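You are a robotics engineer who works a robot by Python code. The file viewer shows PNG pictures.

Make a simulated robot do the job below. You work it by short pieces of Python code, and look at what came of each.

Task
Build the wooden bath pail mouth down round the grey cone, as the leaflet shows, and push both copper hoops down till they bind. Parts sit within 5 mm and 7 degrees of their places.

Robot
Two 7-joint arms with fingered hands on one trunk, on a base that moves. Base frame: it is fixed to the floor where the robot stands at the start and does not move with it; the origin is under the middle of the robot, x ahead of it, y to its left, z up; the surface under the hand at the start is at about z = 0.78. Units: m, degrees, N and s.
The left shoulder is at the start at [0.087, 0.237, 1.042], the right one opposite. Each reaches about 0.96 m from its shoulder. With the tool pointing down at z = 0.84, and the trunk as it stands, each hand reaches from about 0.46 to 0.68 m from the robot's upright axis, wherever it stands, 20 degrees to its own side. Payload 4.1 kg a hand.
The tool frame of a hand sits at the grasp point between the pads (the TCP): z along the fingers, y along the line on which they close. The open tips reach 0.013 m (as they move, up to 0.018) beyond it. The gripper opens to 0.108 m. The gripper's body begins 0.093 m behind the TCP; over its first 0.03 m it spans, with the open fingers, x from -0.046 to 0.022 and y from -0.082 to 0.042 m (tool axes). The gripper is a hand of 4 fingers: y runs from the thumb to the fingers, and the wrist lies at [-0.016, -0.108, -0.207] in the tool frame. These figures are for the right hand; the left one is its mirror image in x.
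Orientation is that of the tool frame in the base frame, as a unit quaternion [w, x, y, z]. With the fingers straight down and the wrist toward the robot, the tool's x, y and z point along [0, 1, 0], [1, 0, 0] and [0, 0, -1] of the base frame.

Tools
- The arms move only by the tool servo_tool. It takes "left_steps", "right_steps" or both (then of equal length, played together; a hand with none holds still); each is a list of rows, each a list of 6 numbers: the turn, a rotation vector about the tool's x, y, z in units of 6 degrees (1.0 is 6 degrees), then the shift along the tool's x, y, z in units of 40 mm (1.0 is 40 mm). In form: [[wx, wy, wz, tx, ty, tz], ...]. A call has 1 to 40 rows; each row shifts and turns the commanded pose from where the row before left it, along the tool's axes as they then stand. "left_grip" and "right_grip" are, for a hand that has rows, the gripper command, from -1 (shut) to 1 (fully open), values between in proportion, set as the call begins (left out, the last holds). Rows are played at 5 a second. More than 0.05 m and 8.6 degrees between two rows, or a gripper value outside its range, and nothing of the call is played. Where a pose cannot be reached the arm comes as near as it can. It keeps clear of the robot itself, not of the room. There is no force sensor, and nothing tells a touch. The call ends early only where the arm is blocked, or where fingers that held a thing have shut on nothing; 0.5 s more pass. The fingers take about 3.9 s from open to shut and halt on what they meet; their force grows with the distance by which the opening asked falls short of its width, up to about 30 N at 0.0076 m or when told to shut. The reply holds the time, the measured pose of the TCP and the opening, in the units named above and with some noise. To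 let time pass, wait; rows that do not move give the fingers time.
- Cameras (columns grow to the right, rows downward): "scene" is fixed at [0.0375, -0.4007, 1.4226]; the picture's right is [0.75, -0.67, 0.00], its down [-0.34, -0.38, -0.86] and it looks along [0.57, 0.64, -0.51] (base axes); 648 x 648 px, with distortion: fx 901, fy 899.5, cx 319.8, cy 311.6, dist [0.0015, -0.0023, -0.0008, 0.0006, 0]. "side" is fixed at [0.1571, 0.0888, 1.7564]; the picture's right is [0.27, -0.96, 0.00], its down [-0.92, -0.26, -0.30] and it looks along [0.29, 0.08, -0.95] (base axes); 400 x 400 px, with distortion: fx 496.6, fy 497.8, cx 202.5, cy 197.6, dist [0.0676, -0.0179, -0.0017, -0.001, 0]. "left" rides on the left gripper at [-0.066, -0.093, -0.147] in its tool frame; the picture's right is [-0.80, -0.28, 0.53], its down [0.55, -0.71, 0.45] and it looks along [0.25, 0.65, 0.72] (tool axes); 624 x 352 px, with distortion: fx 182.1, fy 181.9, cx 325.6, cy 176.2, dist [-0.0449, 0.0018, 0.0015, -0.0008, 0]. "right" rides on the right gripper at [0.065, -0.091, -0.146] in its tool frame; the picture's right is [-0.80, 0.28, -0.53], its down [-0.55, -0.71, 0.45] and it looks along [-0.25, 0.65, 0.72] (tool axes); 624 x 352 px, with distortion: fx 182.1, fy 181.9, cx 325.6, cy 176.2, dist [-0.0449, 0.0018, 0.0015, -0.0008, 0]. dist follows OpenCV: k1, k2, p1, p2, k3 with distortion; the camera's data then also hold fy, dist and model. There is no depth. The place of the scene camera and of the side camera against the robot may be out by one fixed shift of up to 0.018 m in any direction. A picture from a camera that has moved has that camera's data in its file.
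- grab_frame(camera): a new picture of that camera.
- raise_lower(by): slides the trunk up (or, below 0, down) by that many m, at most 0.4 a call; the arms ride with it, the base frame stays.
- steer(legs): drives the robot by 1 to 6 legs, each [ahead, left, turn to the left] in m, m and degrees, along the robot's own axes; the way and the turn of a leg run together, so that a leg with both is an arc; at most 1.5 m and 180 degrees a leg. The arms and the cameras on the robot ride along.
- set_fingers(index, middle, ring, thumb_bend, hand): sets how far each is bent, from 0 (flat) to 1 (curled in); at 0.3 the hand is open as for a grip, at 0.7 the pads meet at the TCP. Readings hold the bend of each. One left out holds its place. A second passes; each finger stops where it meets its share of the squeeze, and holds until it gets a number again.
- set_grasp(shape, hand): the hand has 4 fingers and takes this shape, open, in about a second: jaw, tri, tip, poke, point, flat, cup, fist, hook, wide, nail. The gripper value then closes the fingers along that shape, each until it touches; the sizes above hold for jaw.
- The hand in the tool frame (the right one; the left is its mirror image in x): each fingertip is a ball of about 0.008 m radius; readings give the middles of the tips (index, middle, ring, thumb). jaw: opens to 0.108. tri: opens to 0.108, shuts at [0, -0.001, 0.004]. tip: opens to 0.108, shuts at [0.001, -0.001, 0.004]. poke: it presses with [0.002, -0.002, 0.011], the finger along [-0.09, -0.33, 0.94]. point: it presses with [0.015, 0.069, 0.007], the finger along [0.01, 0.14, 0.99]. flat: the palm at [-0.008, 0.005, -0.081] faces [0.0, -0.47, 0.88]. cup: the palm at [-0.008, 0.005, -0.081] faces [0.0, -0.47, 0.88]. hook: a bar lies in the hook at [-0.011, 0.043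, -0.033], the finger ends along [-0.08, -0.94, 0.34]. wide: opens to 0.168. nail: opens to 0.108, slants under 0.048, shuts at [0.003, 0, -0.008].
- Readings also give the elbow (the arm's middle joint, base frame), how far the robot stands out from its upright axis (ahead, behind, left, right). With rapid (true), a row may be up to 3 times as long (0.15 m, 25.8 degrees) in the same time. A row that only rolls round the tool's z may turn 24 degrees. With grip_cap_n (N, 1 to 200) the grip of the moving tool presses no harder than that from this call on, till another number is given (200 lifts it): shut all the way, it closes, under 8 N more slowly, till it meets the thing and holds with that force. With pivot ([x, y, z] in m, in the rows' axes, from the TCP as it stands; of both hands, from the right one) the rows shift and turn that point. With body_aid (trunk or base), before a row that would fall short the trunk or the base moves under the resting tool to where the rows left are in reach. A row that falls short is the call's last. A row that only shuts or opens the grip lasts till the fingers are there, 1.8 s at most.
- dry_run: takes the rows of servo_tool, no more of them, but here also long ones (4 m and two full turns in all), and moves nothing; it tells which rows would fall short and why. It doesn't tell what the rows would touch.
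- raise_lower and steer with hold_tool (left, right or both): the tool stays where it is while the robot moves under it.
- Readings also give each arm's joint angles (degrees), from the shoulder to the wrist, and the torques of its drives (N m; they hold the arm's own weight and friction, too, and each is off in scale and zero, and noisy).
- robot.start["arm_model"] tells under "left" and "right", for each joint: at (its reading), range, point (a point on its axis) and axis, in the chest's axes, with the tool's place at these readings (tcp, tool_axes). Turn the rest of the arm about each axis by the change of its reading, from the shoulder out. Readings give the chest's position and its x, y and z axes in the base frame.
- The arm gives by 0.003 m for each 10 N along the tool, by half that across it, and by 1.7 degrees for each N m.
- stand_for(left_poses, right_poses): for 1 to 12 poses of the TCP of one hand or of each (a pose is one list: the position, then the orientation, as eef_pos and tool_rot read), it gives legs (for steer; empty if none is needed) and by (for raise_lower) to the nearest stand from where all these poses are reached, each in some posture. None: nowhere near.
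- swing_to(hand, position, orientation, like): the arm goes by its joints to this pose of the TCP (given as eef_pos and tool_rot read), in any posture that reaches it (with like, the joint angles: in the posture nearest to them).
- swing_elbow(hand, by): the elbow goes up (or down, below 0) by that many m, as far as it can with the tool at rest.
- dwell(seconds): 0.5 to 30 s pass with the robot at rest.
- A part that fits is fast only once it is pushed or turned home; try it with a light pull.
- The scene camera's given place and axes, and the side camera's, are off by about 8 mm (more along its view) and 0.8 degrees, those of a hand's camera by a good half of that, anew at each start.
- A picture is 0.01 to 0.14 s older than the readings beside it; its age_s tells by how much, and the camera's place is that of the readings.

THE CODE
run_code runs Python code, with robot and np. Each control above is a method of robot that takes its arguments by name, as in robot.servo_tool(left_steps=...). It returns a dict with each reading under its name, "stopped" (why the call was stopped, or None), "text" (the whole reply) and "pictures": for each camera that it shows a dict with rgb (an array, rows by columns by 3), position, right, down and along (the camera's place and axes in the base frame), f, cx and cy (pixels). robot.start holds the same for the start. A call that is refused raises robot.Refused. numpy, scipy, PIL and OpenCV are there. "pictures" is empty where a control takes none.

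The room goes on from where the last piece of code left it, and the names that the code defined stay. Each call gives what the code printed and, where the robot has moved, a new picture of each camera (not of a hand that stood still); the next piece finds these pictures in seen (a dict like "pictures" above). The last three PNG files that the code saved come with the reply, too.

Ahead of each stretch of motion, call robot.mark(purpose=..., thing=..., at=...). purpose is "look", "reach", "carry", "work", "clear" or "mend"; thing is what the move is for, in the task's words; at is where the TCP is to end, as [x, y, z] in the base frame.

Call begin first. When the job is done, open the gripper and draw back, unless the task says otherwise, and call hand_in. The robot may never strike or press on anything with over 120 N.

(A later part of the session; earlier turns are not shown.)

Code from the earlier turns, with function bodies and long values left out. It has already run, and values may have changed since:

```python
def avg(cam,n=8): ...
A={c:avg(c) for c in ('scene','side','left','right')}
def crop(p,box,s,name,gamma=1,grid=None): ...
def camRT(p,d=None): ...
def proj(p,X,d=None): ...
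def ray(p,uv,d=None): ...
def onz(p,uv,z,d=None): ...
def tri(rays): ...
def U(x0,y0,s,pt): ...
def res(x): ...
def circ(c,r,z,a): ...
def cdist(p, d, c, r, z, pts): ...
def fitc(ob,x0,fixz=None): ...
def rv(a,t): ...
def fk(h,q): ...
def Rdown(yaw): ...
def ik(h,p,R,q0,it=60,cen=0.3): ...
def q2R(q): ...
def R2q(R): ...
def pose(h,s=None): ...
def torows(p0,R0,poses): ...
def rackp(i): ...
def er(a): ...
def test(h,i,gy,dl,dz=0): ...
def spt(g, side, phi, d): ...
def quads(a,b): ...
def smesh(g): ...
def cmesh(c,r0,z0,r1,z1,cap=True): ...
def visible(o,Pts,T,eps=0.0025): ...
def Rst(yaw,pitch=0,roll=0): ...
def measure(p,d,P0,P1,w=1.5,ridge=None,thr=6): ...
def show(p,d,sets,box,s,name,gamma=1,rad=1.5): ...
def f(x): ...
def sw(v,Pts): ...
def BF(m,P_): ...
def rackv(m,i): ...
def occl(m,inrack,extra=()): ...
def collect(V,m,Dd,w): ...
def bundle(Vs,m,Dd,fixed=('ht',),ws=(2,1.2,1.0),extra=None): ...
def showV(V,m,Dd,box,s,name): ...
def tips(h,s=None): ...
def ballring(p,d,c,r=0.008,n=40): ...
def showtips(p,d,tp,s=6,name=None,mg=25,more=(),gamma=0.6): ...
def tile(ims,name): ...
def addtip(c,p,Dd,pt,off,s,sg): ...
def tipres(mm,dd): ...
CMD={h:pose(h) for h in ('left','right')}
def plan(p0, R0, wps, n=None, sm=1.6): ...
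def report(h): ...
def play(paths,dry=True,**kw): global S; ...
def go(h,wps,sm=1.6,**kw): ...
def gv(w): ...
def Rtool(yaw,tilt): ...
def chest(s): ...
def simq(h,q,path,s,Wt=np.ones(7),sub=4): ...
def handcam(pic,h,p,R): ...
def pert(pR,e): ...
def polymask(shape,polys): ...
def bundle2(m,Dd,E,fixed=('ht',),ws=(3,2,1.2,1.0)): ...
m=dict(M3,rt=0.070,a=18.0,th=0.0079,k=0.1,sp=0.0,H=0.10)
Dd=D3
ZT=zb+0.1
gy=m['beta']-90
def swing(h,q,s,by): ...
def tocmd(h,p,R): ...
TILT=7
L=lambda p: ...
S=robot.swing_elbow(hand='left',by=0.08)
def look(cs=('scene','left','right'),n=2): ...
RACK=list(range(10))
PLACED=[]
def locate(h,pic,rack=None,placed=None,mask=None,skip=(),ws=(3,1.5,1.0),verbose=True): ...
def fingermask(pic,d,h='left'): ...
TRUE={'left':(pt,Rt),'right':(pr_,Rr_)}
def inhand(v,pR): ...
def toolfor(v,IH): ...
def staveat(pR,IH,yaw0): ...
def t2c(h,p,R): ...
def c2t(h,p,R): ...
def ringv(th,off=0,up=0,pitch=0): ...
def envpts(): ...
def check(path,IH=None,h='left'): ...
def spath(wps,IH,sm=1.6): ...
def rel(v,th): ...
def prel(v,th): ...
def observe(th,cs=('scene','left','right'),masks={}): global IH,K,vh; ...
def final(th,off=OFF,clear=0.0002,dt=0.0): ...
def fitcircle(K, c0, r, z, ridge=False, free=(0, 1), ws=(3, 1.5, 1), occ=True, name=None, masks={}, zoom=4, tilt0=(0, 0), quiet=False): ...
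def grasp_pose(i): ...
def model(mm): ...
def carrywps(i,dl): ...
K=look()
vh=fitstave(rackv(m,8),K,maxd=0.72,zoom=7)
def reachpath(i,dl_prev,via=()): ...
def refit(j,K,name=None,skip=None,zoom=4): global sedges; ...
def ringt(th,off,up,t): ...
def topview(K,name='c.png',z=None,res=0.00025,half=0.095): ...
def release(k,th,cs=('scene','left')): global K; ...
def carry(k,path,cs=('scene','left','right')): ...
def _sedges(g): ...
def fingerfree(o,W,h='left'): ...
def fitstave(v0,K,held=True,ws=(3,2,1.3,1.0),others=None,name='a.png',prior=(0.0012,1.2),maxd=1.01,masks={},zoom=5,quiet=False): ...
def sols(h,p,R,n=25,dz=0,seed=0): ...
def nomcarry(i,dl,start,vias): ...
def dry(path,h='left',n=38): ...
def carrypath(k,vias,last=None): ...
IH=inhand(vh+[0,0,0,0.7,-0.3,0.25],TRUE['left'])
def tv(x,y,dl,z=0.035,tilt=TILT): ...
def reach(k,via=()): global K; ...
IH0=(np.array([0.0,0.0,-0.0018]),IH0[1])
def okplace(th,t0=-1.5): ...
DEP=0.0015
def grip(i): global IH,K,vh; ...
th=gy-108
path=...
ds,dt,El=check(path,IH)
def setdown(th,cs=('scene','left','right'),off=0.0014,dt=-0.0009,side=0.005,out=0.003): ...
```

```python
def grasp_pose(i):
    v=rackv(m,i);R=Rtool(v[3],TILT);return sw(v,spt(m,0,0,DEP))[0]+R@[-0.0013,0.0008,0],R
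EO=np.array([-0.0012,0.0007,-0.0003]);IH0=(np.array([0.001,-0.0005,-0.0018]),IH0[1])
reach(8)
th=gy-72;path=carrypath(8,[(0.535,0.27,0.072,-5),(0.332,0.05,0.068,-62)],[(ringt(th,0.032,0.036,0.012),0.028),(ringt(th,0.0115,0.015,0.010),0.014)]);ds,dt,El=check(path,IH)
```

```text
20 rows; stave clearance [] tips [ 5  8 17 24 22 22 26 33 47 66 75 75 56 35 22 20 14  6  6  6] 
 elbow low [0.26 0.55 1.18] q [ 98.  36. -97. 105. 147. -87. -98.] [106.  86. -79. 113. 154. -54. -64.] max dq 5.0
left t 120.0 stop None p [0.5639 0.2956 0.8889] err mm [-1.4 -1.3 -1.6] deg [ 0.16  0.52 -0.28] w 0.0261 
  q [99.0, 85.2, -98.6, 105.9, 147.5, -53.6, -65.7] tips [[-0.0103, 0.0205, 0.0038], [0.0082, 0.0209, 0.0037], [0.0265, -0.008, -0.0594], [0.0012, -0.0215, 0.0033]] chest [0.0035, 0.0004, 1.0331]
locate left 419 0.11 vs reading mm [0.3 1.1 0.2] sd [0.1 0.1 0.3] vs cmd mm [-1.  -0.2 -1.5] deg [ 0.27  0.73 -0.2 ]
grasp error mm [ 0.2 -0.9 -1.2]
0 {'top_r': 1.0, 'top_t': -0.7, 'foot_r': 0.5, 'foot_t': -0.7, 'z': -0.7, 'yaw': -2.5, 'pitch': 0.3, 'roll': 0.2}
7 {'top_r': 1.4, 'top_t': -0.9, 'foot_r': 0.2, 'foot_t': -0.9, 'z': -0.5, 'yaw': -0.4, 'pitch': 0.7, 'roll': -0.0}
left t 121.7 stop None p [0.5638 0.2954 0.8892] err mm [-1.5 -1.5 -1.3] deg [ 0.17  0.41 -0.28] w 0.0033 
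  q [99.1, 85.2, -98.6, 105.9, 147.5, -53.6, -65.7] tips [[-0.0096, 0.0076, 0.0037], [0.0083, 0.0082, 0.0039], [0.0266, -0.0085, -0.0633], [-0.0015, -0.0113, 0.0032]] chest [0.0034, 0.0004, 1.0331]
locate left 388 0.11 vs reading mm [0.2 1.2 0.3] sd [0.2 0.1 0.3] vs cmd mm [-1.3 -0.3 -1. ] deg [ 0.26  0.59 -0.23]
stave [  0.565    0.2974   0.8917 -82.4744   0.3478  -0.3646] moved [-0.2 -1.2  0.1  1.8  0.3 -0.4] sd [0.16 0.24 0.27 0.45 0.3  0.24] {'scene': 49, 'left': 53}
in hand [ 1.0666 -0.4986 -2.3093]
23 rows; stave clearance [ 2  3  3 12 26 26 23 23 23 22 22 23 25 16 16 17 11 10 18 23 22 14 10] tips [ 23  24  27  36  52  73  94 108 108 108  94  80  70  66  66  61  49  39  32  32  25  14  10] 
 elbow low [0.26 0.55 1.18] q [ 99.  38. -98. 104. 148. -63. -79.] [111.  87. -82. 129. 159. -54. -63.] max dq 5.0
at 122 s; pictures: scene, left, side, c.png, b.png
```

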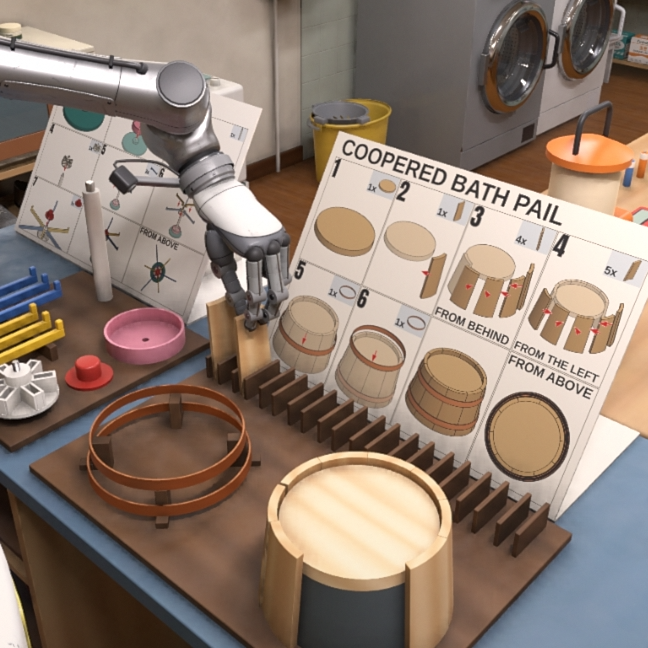

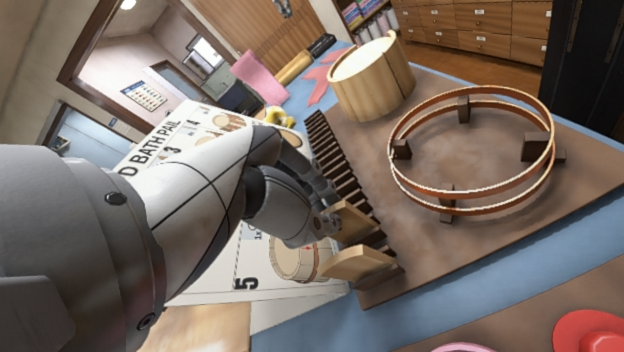

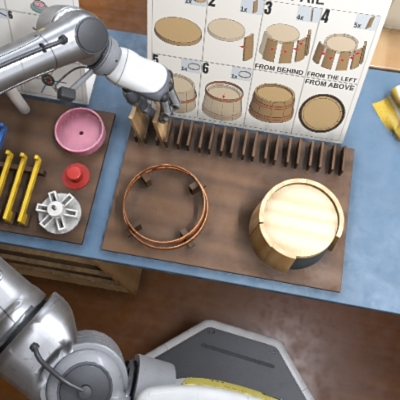

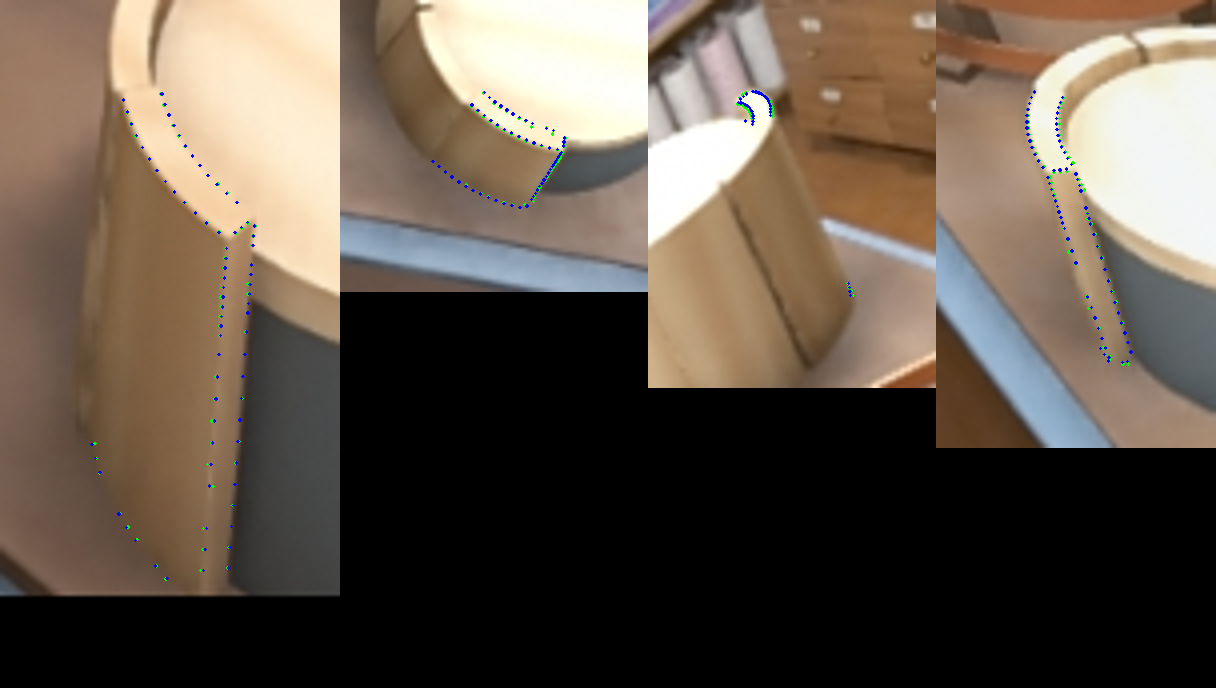

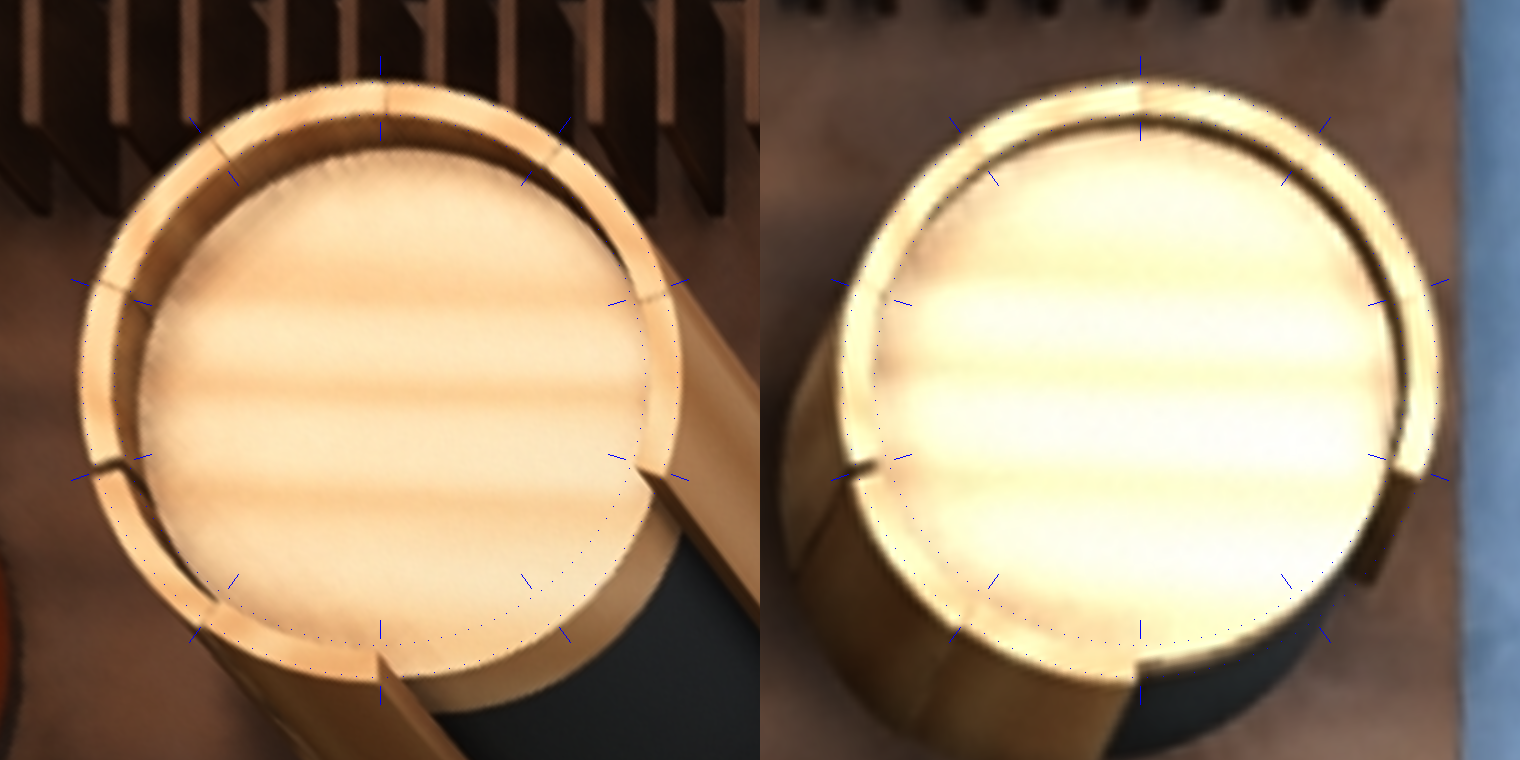

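```python
carry(8,path)
r=rel(vh,th);assert 7<r['top_r']<15 and 6<r['top_t']<14 and abs(r['pitch'])<3 and abs(r['roll'])<2.5 and abs(r['yaw'])<5
setdown(th,off=0.0011,dt=-0.0024,side=0.006,out=0.0035);topview({c:K[c] for c in('scene','left')})
```

```text
left t 127.0 stop None p [ 0.3658 -0.0566  0.9039] err mm [-0.2 -2.4 -1.5] deg [0.09 0.48 0.14] w 0.0032 
  q [97.9, 38.2, -72.7, 115.7, 144.2, -67.8, -69.6] tips [[-0.0088, 0.008, 0.0052], [0.0098, 0.008, 0.0042], [0.0267, -0.0037, -0.0711], [-0.0015, -0.0113, 0.0032]] chest [0.0035, -0.0018, 1.0336]
elbow [0.4575, 0.3185, 1.1457]
locate left 50 0.16 vs reading mm [-0.4  1.6  0.3] sd [0.4 0.4 0.5] vs cmd mm [-0.6 -0.9 -1.3] deg [0.15 0.53 0.29]
stave [   0.367    -0.0557    0.9063 -153.6838    1.3597    0.6081] moved [ 0.4  0.  -0.   2.   1.3  0.5] sd [0.14 0.16 0.22 0.33 0.18 0.18] {'scene': 52, 'left': 37, 'right': 83}
{'top_r': 10.7, 'top_t': 11.0, 'foot_r': 8.3, 'foot_t': 12.4, 'z': 14.7, 'yaw': 2.5, 'pitch': 1.4, 'roll': 0.6}
thumb over disc mm 9.2 in hand [ 1.2171 -0.902  -2.3189]
left t 128.7 stop None p [ 0.3678 -0.0394  0.8994] err mm [-1.5 -1.4 -0.7] deg [0.09 0.36 0.1 ] w 0.0033 
  q [95.9, 38.9, -72.2, 115.0, 145.1, -71.3, -72.4] tips [[-0.0088, 0.008, 0.0052], [0.009, 0.008, 0.0041], [0.0267, -0.0037, -0.0711], [-0.0015, -0.0113, 0.0032]] chest [0.0035, -0.0017, 1.0336]
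locate left 67 0.18 vs reading mm [ 0.4  0.3 -0. ] sd [0.3 0.3 0.3] vs cmd mm [-1.2 -1.1 -0.7] deg [0.25 0.55 0.19]
stave [   0.3694   -0.0401    0.901  -156.0528    0.3194    0.5229] moved [-0.4 -0.3 -0.5  0.3  0.3  0.6] sd [0.15 0.19 0.24 0.33 0.19 0.18] {'scene': 54, 'left': 21, 'right': 88}
{'top_r': 2.2, 'top_t': -2.4, 'foot_r': 1.6, 'foot_t': -1.4, 'z': 9.4, 'yaw': 0.2, 'pitch': 0.3, 'roll': 0.5}
thumb over disc mm 4.2 in hand [ 1.345  -0.5429 -1.7512]
at 129 s; pictures: scene, left, side, a.png, c.png
```

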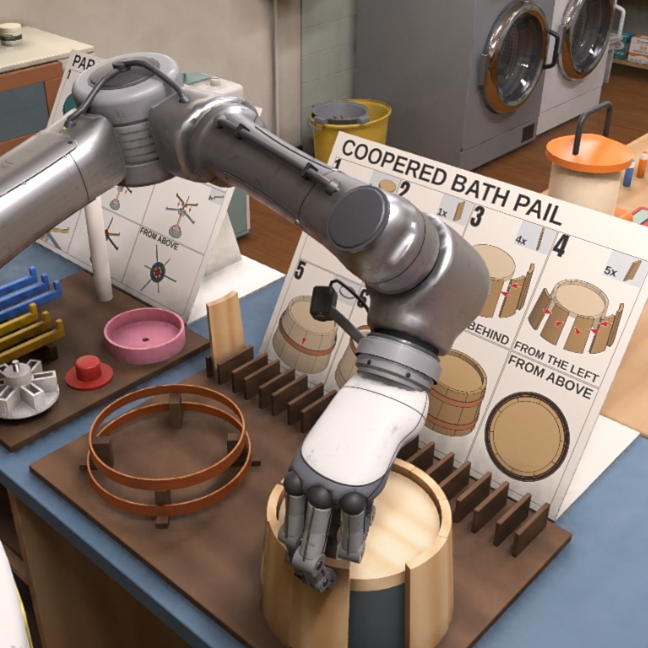

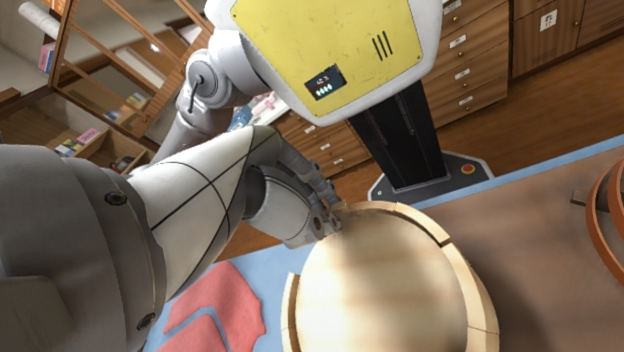

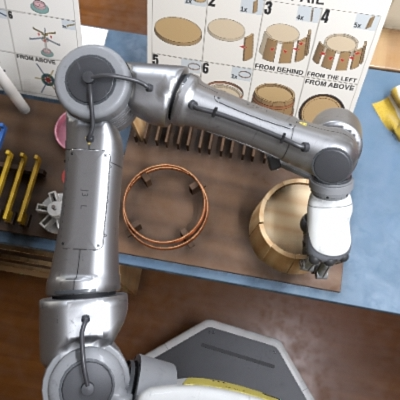

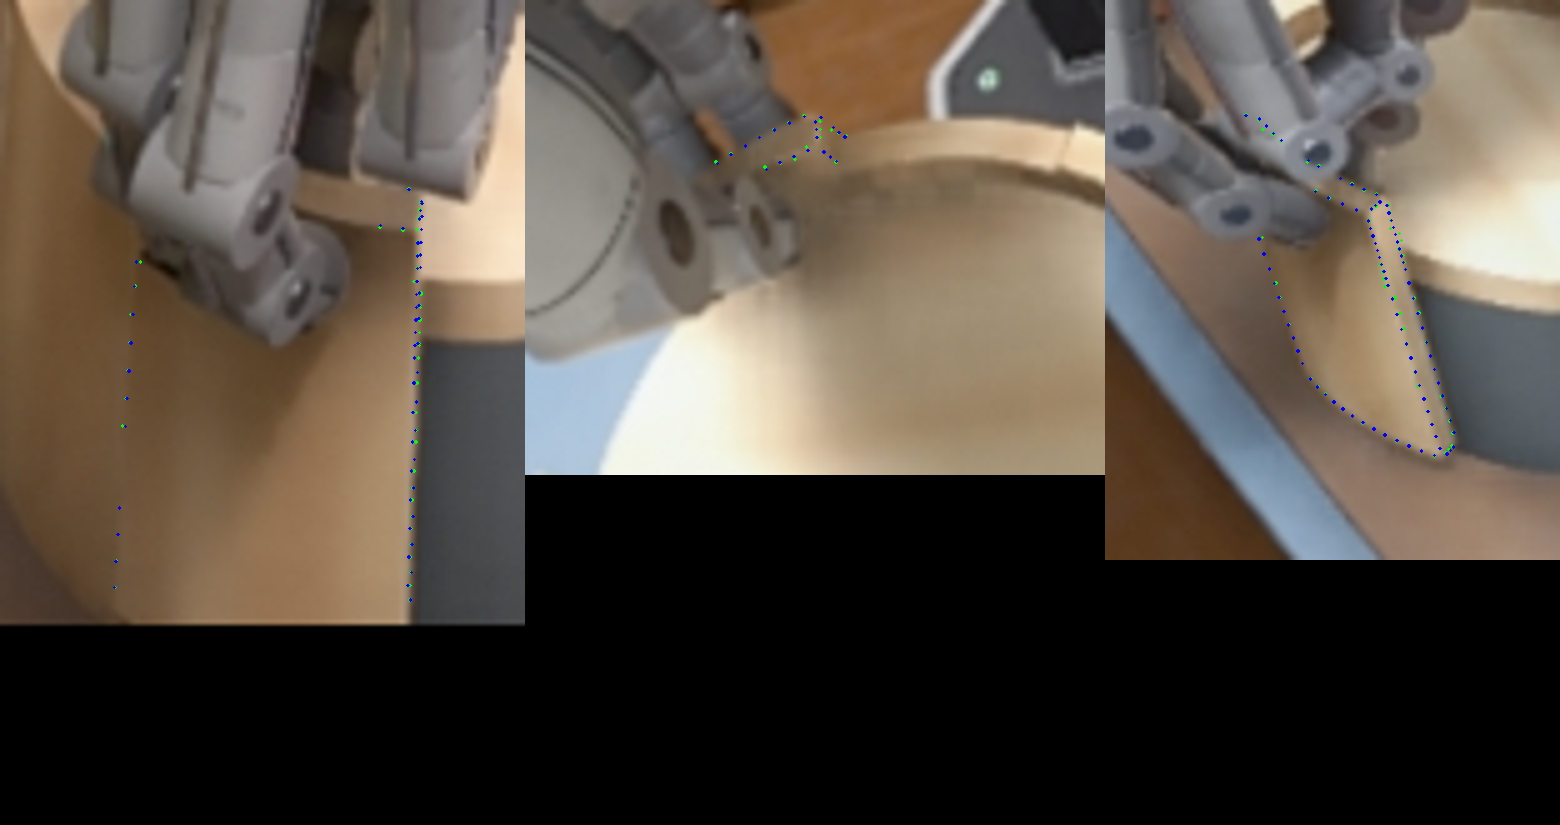

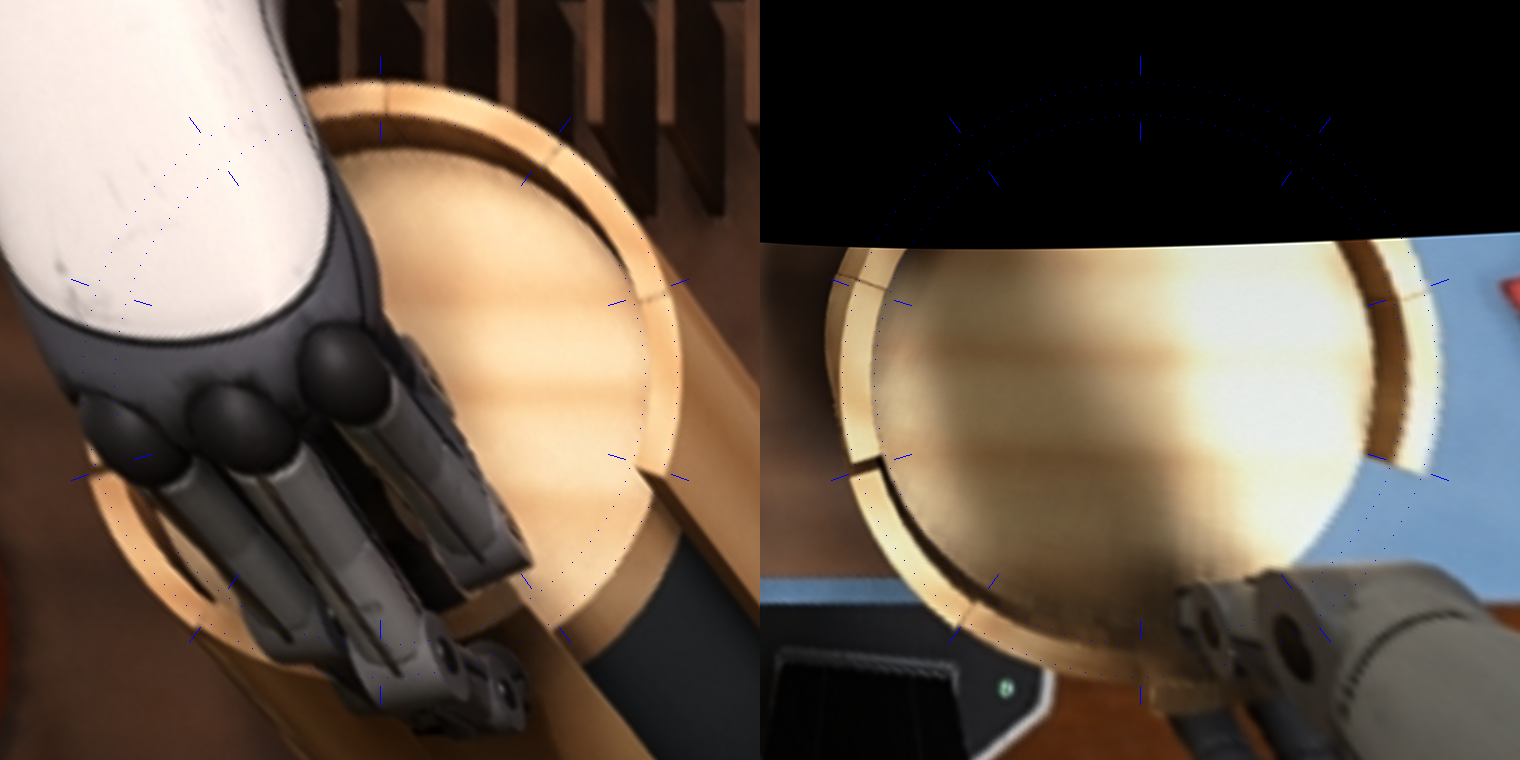

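```python
release(8,th)
```

```text
left t 130.2 stop None p [ 0.3679 -0.0394  0.8996] err mm [-1.4 -1.4 -0.5] deg [0.09 0.36 0.1 ] w 0.016 
  q [96.0, 38.9, -72.2, 115.0, 145.1, -71.3, -72.4] tips [[-0.01, 0.0163, 0.0045], [0.0087, 0.0158, 0.004], [0.0276, -0.0084, -0.0601], [-0.0003, -0.0174, 0.0033]] chest [0.0035, -0.0017, 1.0336]
locate left 66 0.18 vs reading mm [ 0.6  0.4 -0.1] sd [0.3 0.3 0.3] vs cmd mm [-0.9 -1.  -0.5] deg [0.26 0.55 0.22]
at 130 s; pictures: scene, left, side, b.png
```

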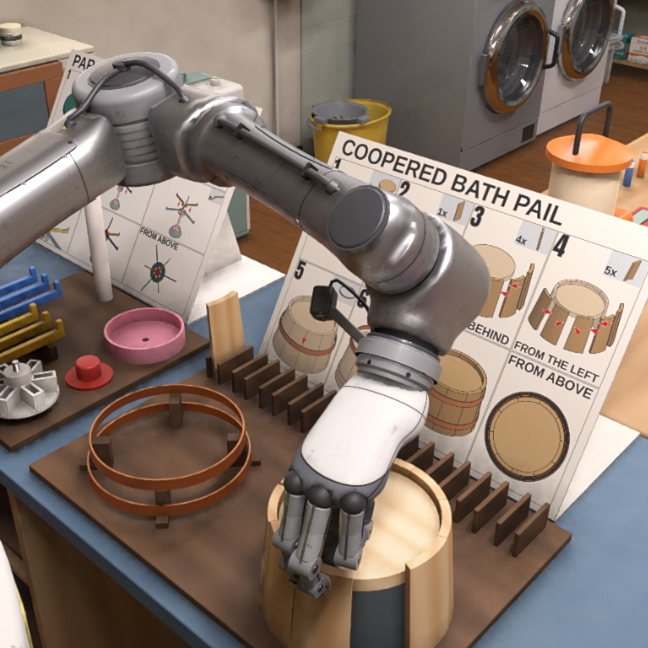

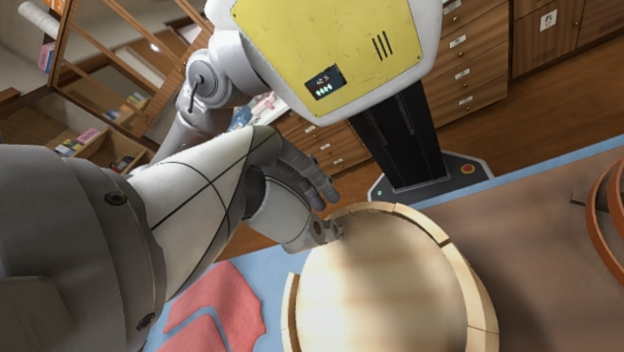

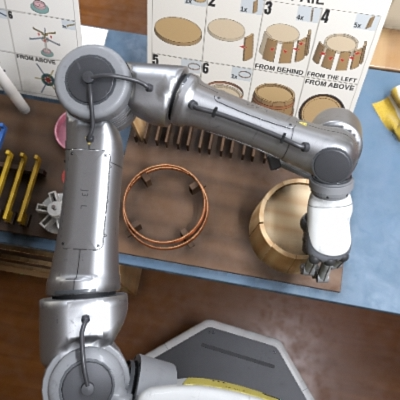

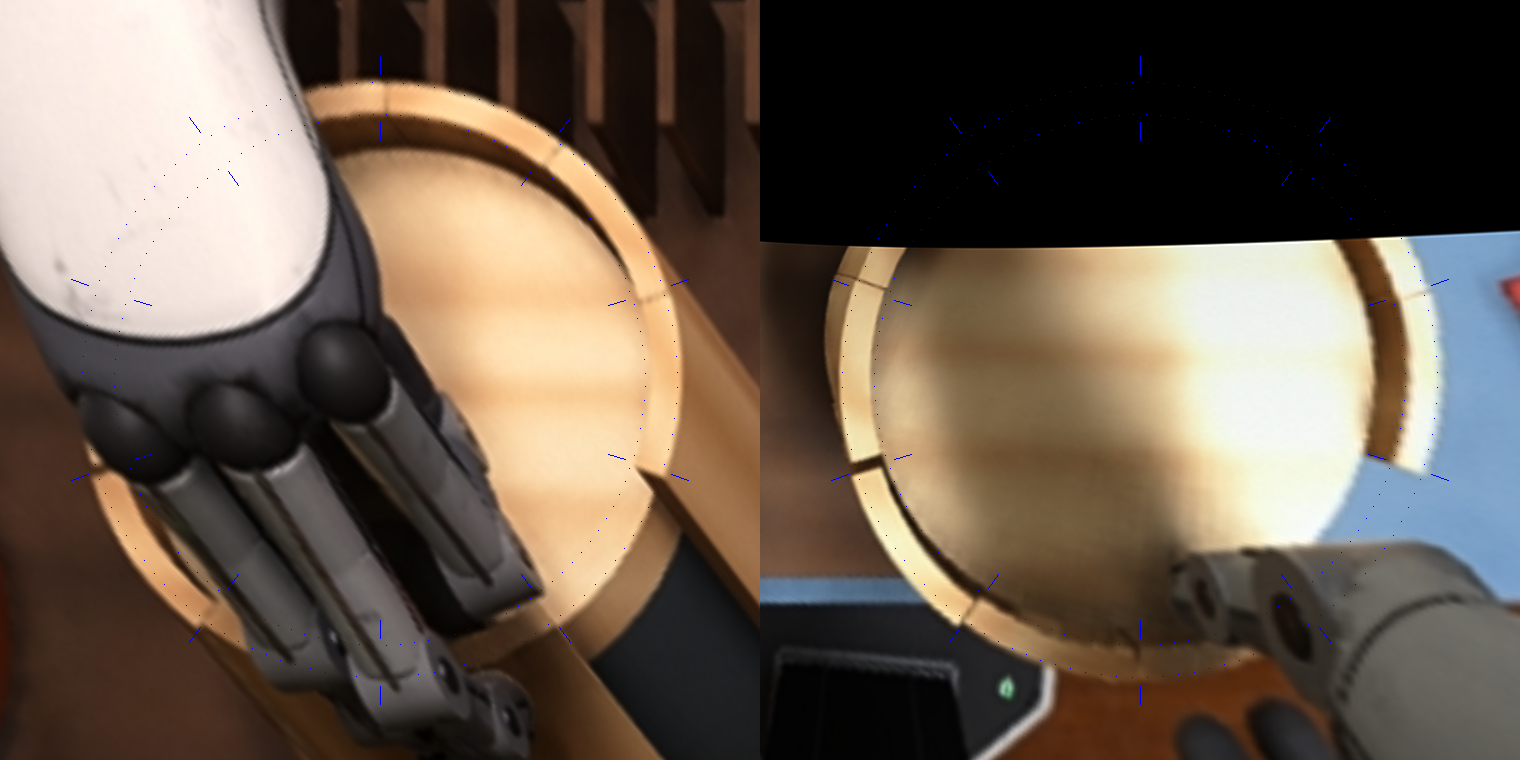

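```python
f0=onz(A['scene'],[(186,326),(18,232)],0.783,Dd['scene']);print(f0,onz(A['side'],[(88,104),(25,96)],0.783,Dd['side']))
print(onz(A['scene'],[(263,108),(72,49)],1.05,Dd['scene']))
path=reachpath(0,-72);o=simq('left',S['left_joint angles'],path,S);c,Rc=chest(S)
print(fk('left',o[-1][0])[2]@Rc.T+c,fk('left',o[-1][0])[3][5])
```

```text
[[0.5886 0.4707 0.783 ]
 [0.5503 0.8829 0.783 ]] [[0.5929 0.4739 0.783 ]
 [0.5728 0.6103 0.783 ]]
[[0.7309 0.4744 1.05  ]
 [0.6863 0.8852 1.05  ]]
[[0.0698 0.1626 1.0344]
 [0.0914 0.2306 1.0527]
 [0.1275 0.336  1.0808]
 [0.2416 0.5719 1.145 ]
 [0.3484 0.5447 1.1432]
 [0.5634 0.4763 1.0821]
 [0.5672 0.438  1.0427]] [-0.3442 -0.6897  0.6371]
at 130 s; pictures: none, as the robot has not moved
```

```python
EO=np.array([-0.0011,0.0,-0.0010]);DEP=0.0012
def grasp_pose(i):
    v=rackv(m,i);R=Rtool(v[3],TILT);return sw(v,spt(m,0,0,DEP))[0]+R@[-0.0009,0.0008,0],R
reach(9)
th=gy-36;v_=staveat(c2t('left',*CMD['left']),IH,gy)
path=spath([(v_+[0,0.003,0.05,0,0,0],0.016),(np.r_[0.535,0.29,ZT+0.10,gy-3,0,0],0.032),(np.r_[0.47,0.12,ZT+0.125,gy-20,0,0],0.036),(ringt(th,0.028,0.125,0),0.034),(ringt(th,0.026,0.05,-0.001),0.026),(ringt(th,0.016,0.015,-0.001),0.015)],IH);ds,dt,El=check(path,IH)
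print(dry(path))
```

```text
19 rows; stave clearance [] tips [ 3  7 17 25 26 23 26 31 51 74 74 75 54 28 20 14  4  3  3] 
 elbow low [0.45 0.33 1.14] q [ 83.  39. -79. 102. 143. -73. -73.] [ 97.  90. -70. 119. 148. -62. -64.] max dq 6.0
left t 134.2 stop None p [0.56   0.3422 0.8905] err mm [-1.  -0.2 -1. ] deg [-0.06  0.29 -0.15] w 0.0239 
  q [82.7, 89.0, -79.2, 103.3, 142.9, -61.7, -65.1] tips [[-0.0105, 0.0194, 0.0036], [0.0095, 0.0199, 0.0048], [0.0276, -0.0084, -0.0601], [0.0012, -0.0229, 0.0025]] chest [0.0032, 0.0, 1.0343]
locate left 355 0.11 vs reading mm [-0.3 -0.2  0.5] sd [0.2 0.3 0.4] vs cmd mm [-1.3 -0.4 -0.5] deg [ 0.07  0.41 -0.1 ]
grasp error mm [-0.2 -0.4  0.5]
0 {'top_r': 1.0, 'top_t': -0.7, 'foot_r': 0.5, 'foot_t': -0.8, 'z': -0.7, 'yaw': -2.4, 'pitch': 0.3, 'roll': 0.2}
8 {'top_r': 1.0, 'top_t': -0.3, 'foot_r': 0.3, 'foot_t': -0.5, 'z': -0.5, 'yaw': 0.4, 'pitch': 0.4, 'roll': -0.1}
left t 135.9 stop None p [0.5603 0.3426 0.8908] err mm [-0.7  0.2 -0.7] deg [-0.06  0.29 -0.15] w 0.0019 
  q [82.7, 89.1, -79.1, 103.2, 142.9, -61.8, -65.1] tips [[-0.01, 0.007, 0.0043], [0.0085, 0.0082, 0.005], [0.0265, -0.0088, -0.0653], [0.0001, -0.0119, 0.0023]] chest [0.0032, -0.0001, 1.0343]
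locate left 322 0.1 vs reading mm [-0.2 -0.3  0.3] sd [0.3 0.3 0.4] vs cmd mm [-0.9 -0.1 -0.4] deg [ 0.07  0.43 -0.12]
stave [  0.5601   0.3435   0.8914 -85.8411  -0.4297   0.2211] moved [-0.6  0.1 -0.2 -1.6 -0.4  0.2] sd [0.18 0.24 0.28 0.47 0.34 0.28] {'scene': 48, 'left': 48}
in hand [ 0.1147 -1.182  -0.4676]
25 rows; stave clearance [ 2  3  4 14 31 50 54 56 61 65 71 47 26 25 26 34 26 25 25 28 25 21 16 11 10] tips [ 64  72  86 102 119 132 141 146 150 152 134 121 113 113 114 119 115 114 108  86  62  43  29  19  14] 
 elbow low [0.24 0.57 1.15] q [ 83.  45. -83. 101. 128. -67. -65.] [110.  90. -72. 125. 144. -37. -31.] max dq 5.0
every row is in reach
at 136 s; pictures: scene, left, side, c.png, b.png
```

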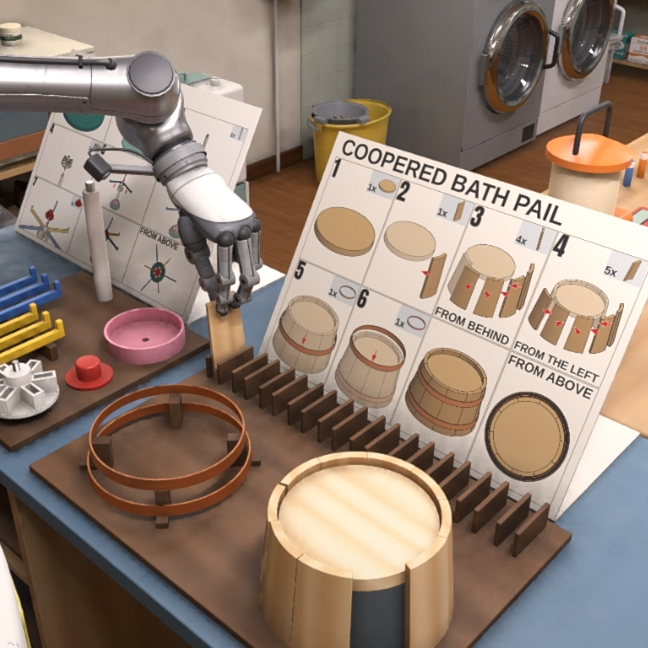

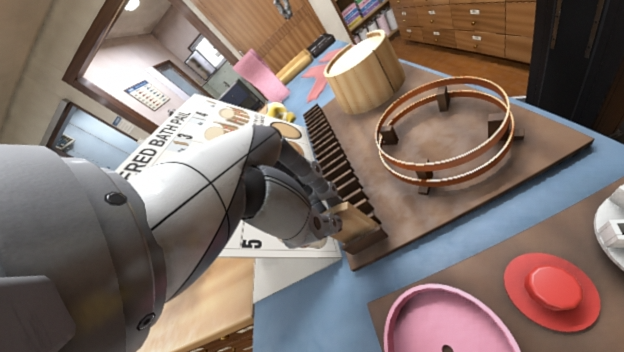

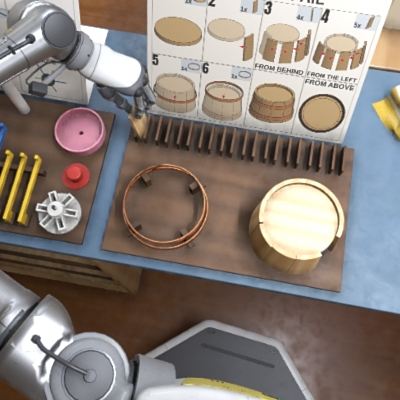

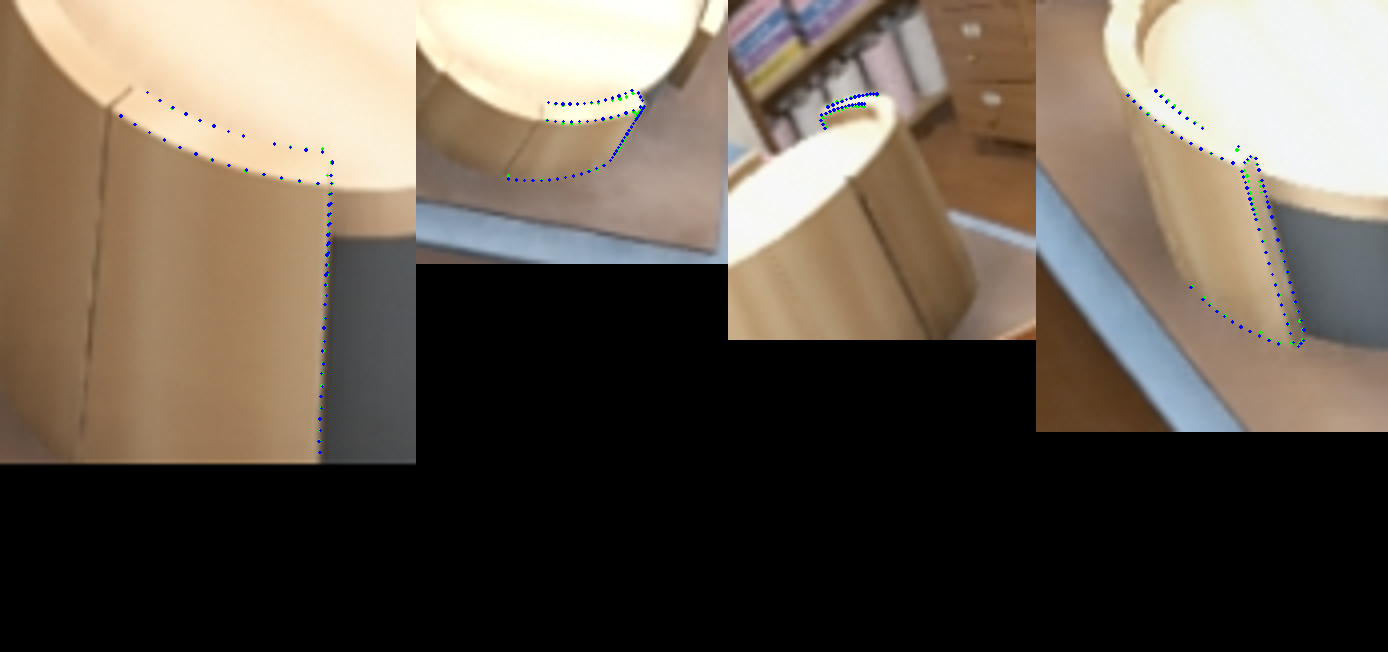

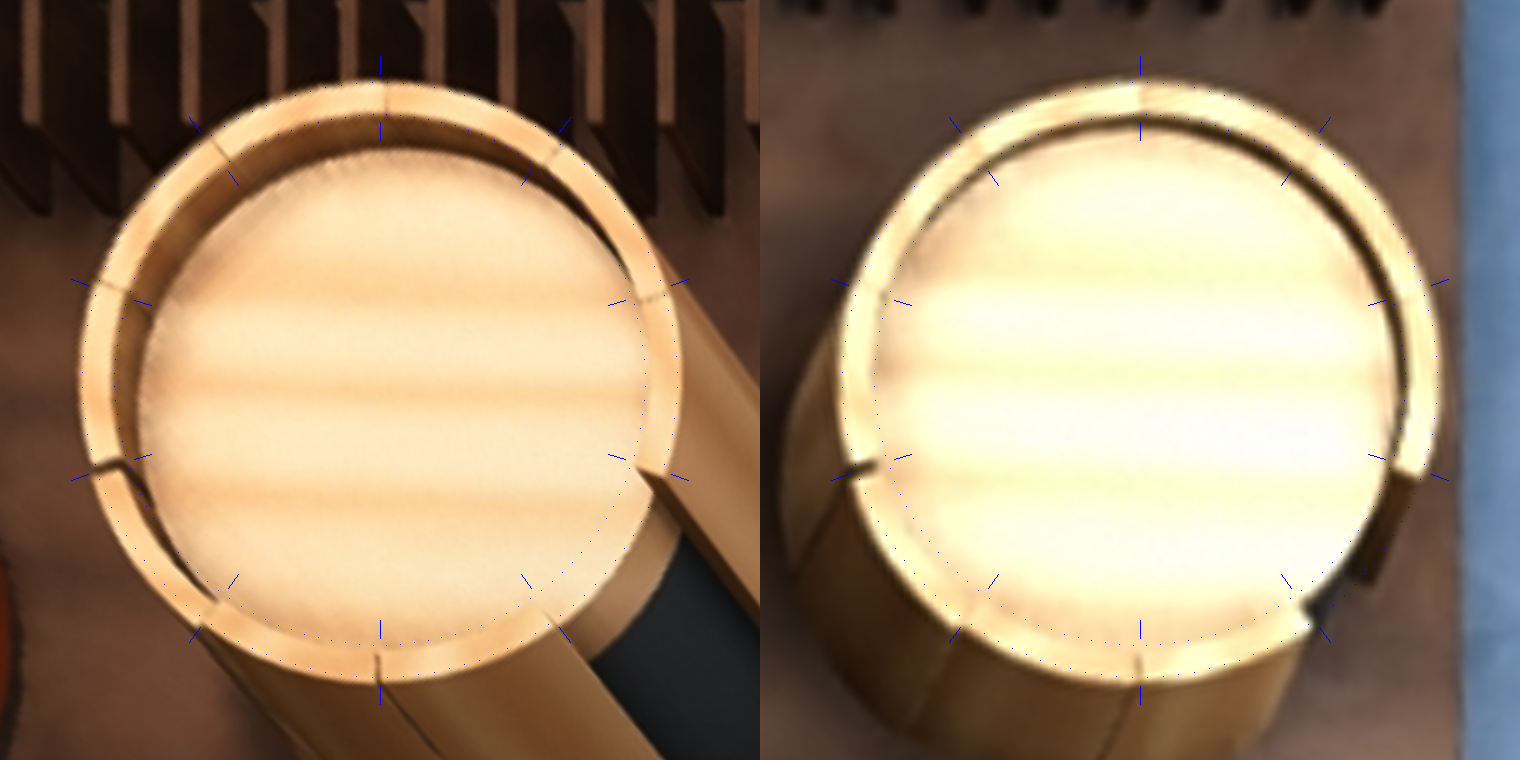

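```python
carry(9,path)
```

```text
left t 141.4 stop None p [ 0.3912 -0.0877  0.9041] err mm [-1.3  0.2 -2.6] deg [ 0.2   0.56 -0.3 ] w 0.0021 
  q [104.9, 44.9, -83.4, 126.0, 128.7, -36.3, -32.5] tips [[-0.0088, 0.006, 0.0052], [0.0102, 0.0091, 0.0044], [0.027, -0.0051, -0.0704], [0.0001, -0.0119, 0.0023]] chest [0.0037, -0.0022, 1.0343]
elbow [0.4344, 0.3473, 1.1945]
locate left 47 0.19 vs reading mm [-0.6  0.3  1. ] sd [0.3 0.6 0.6] vs cmd mm [-1.9  0.5 -1.6] deg [ 0.22  0.7  -0.22]
stave [   0.392    -0.0856    0.9052 -121.326     0.8369    0.1374] moved [ 0.7  0.8 -0.3 -1.   0.8  0.4] sd [0.2  0.26 0.28 0.69 0.32 0.23] {'scene': 29, 'left': 39, 'right': 48}
{'top_r': 15.0, 'top_t': -1.9, 'foot_r': 13.5, 'foot_t': -1.9, 'z': 13.5, 'yaw': -1.1, 'pitch': 0.8, 'roll': 0.1}
thumb over disc mm 11.1 in hand [ 0.36   -2.1976 -0.3103]
at 141 s; pictures: scene, left, side, a.png
```

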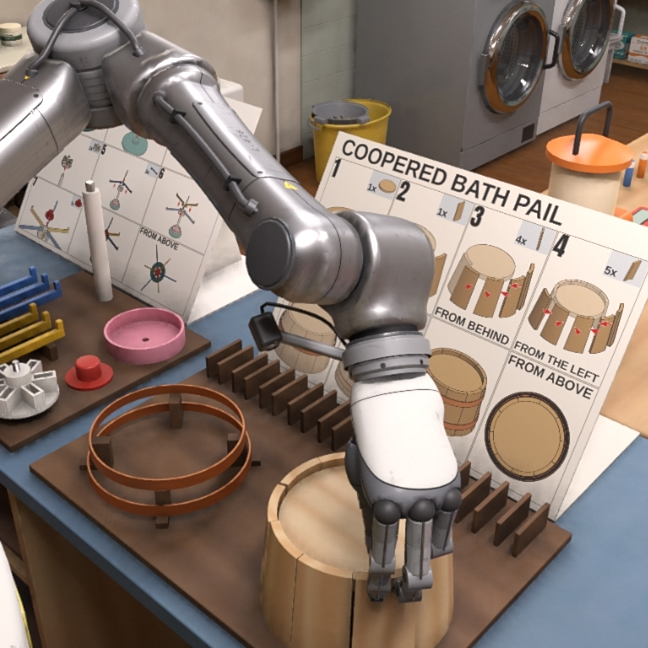

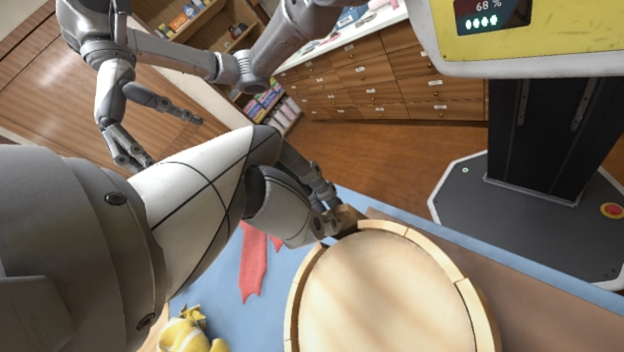

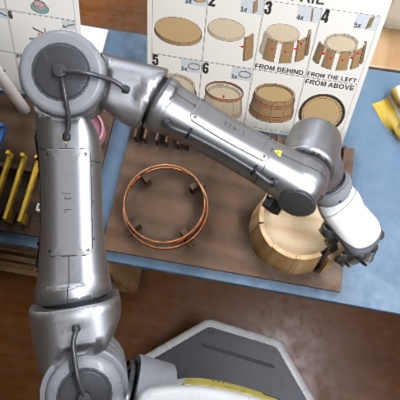

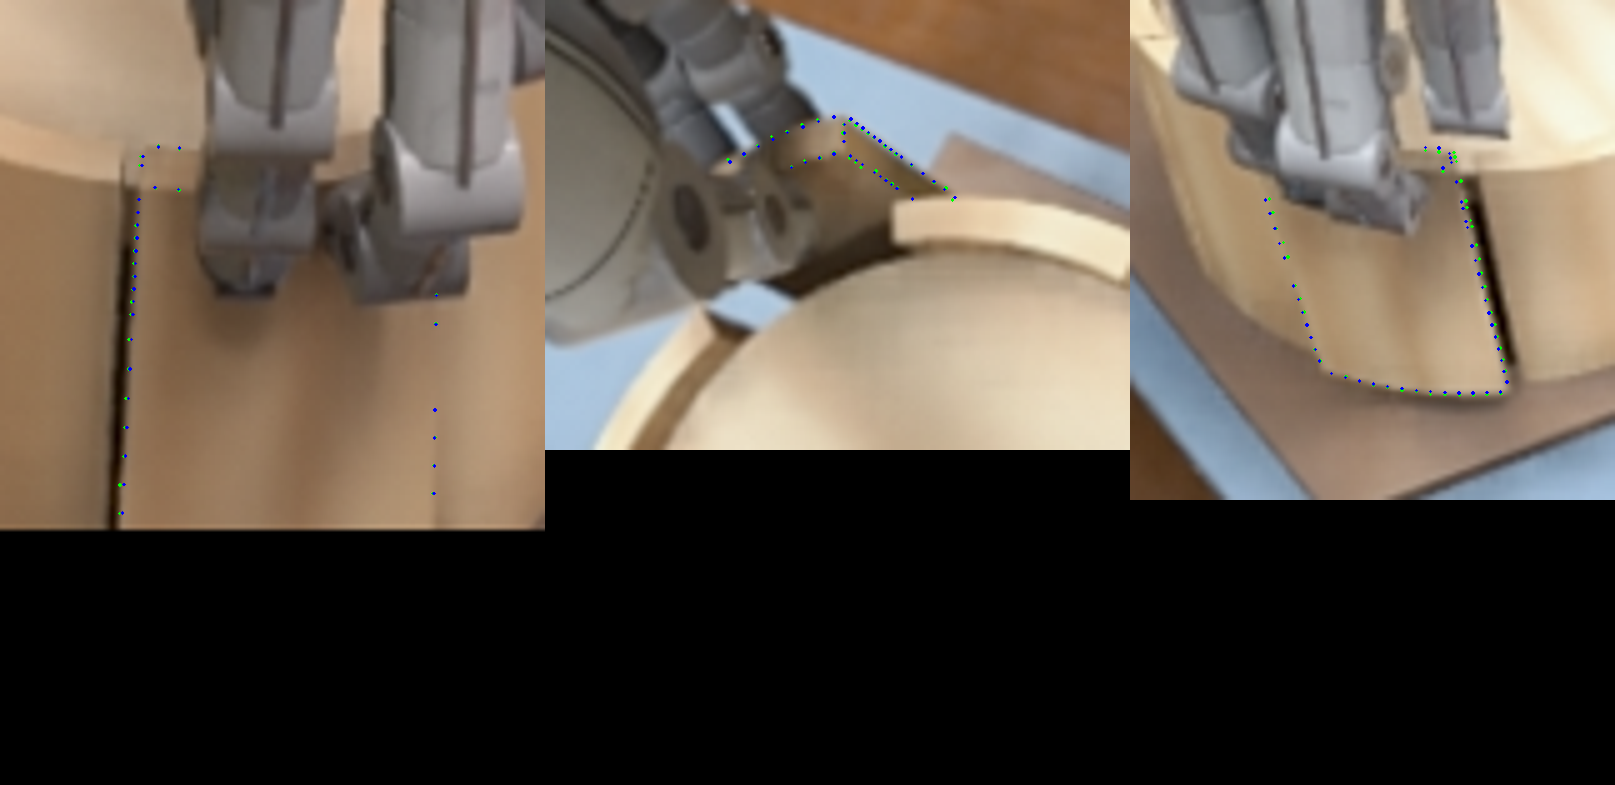

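```python
setdown(th,off=0.0016,dt=-0.0005,side=0.0,out=0.005);okplace(th,-0.5);release(9,th)
```

```text
left t 142.7 stop None p [ 0.3987 -0.0781  0.8984] err mm [-1.8 -1.  -1. ] deg [ 0.14  0.39 -0.11] w 0.0021 
  q [103.1, 46.6, -83.5, 126.3, 128.3, -36.2, -33.4] tips [[-0.0088, 0.006, 0.0052], [0.0102, 0.0091, 0.0044], [0.027, -0.0051, -0.0704], [0.0001, -0.0119, 0.0023]] chest [0.0038, -0.0022, 1.0343]
locate left 46 0.16 vs reading mm [0.4 0.8 0.4] sd [0.3 0.6 0.5] vs cmd mm [-1.4 -0.2 -0.6] deg [ 0.19  0.51 -0.04]
stave [   0.4002   -0.076     0.899  -120.9022    0.3147   -0.0692] moved [-0.2 -0.4  0.1 -0.8  0.2 -0.3] sd [0.19 0.23 0.25 0.6  0.29 0.21] {'scene': 32, 'left': 23, 'right': 45}
{'top_r': 2.5, 'top_t': 0.3, 'foot_r': 2.0, 'foot_t': 0.1, 'z': 7.3, 'yaw': -0.7, 'pitch': 0.3, 'roll': -0.1}
thumb over disc mm 4.7 in hand [ 0.3427 -1.6958 -0.3445]
left t 144.3 stop None p [ 0.3981 -0.0778  0.8981] err mm [-2.4 -0.7 -1.3] deg [ 0.26  0.36 -0.11] w 0.0194 
  q [103.2, 46.6, -83.6, 126.4, 128.2, -36.1, -33.3] tips [[-0.0096, 0.0162, 0.0048], [0.0089, 0.0165, 0.0043], [0.0276, -0.0076, -0.0593], [0.0015, -0.0204, 0.0034]] chest [0.0036, -0.0022, 1.0343]
locate left 47 0.2 vs reading mm [0.4 0.4 0.9] sd [0.3 0.6 0.5] vs cmd mm [-2.  -0.3 -0.4] deg [ 0.29  0.47 -0.06]
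at 144 s; pictures: scene, left, side, a.png, b.png
```

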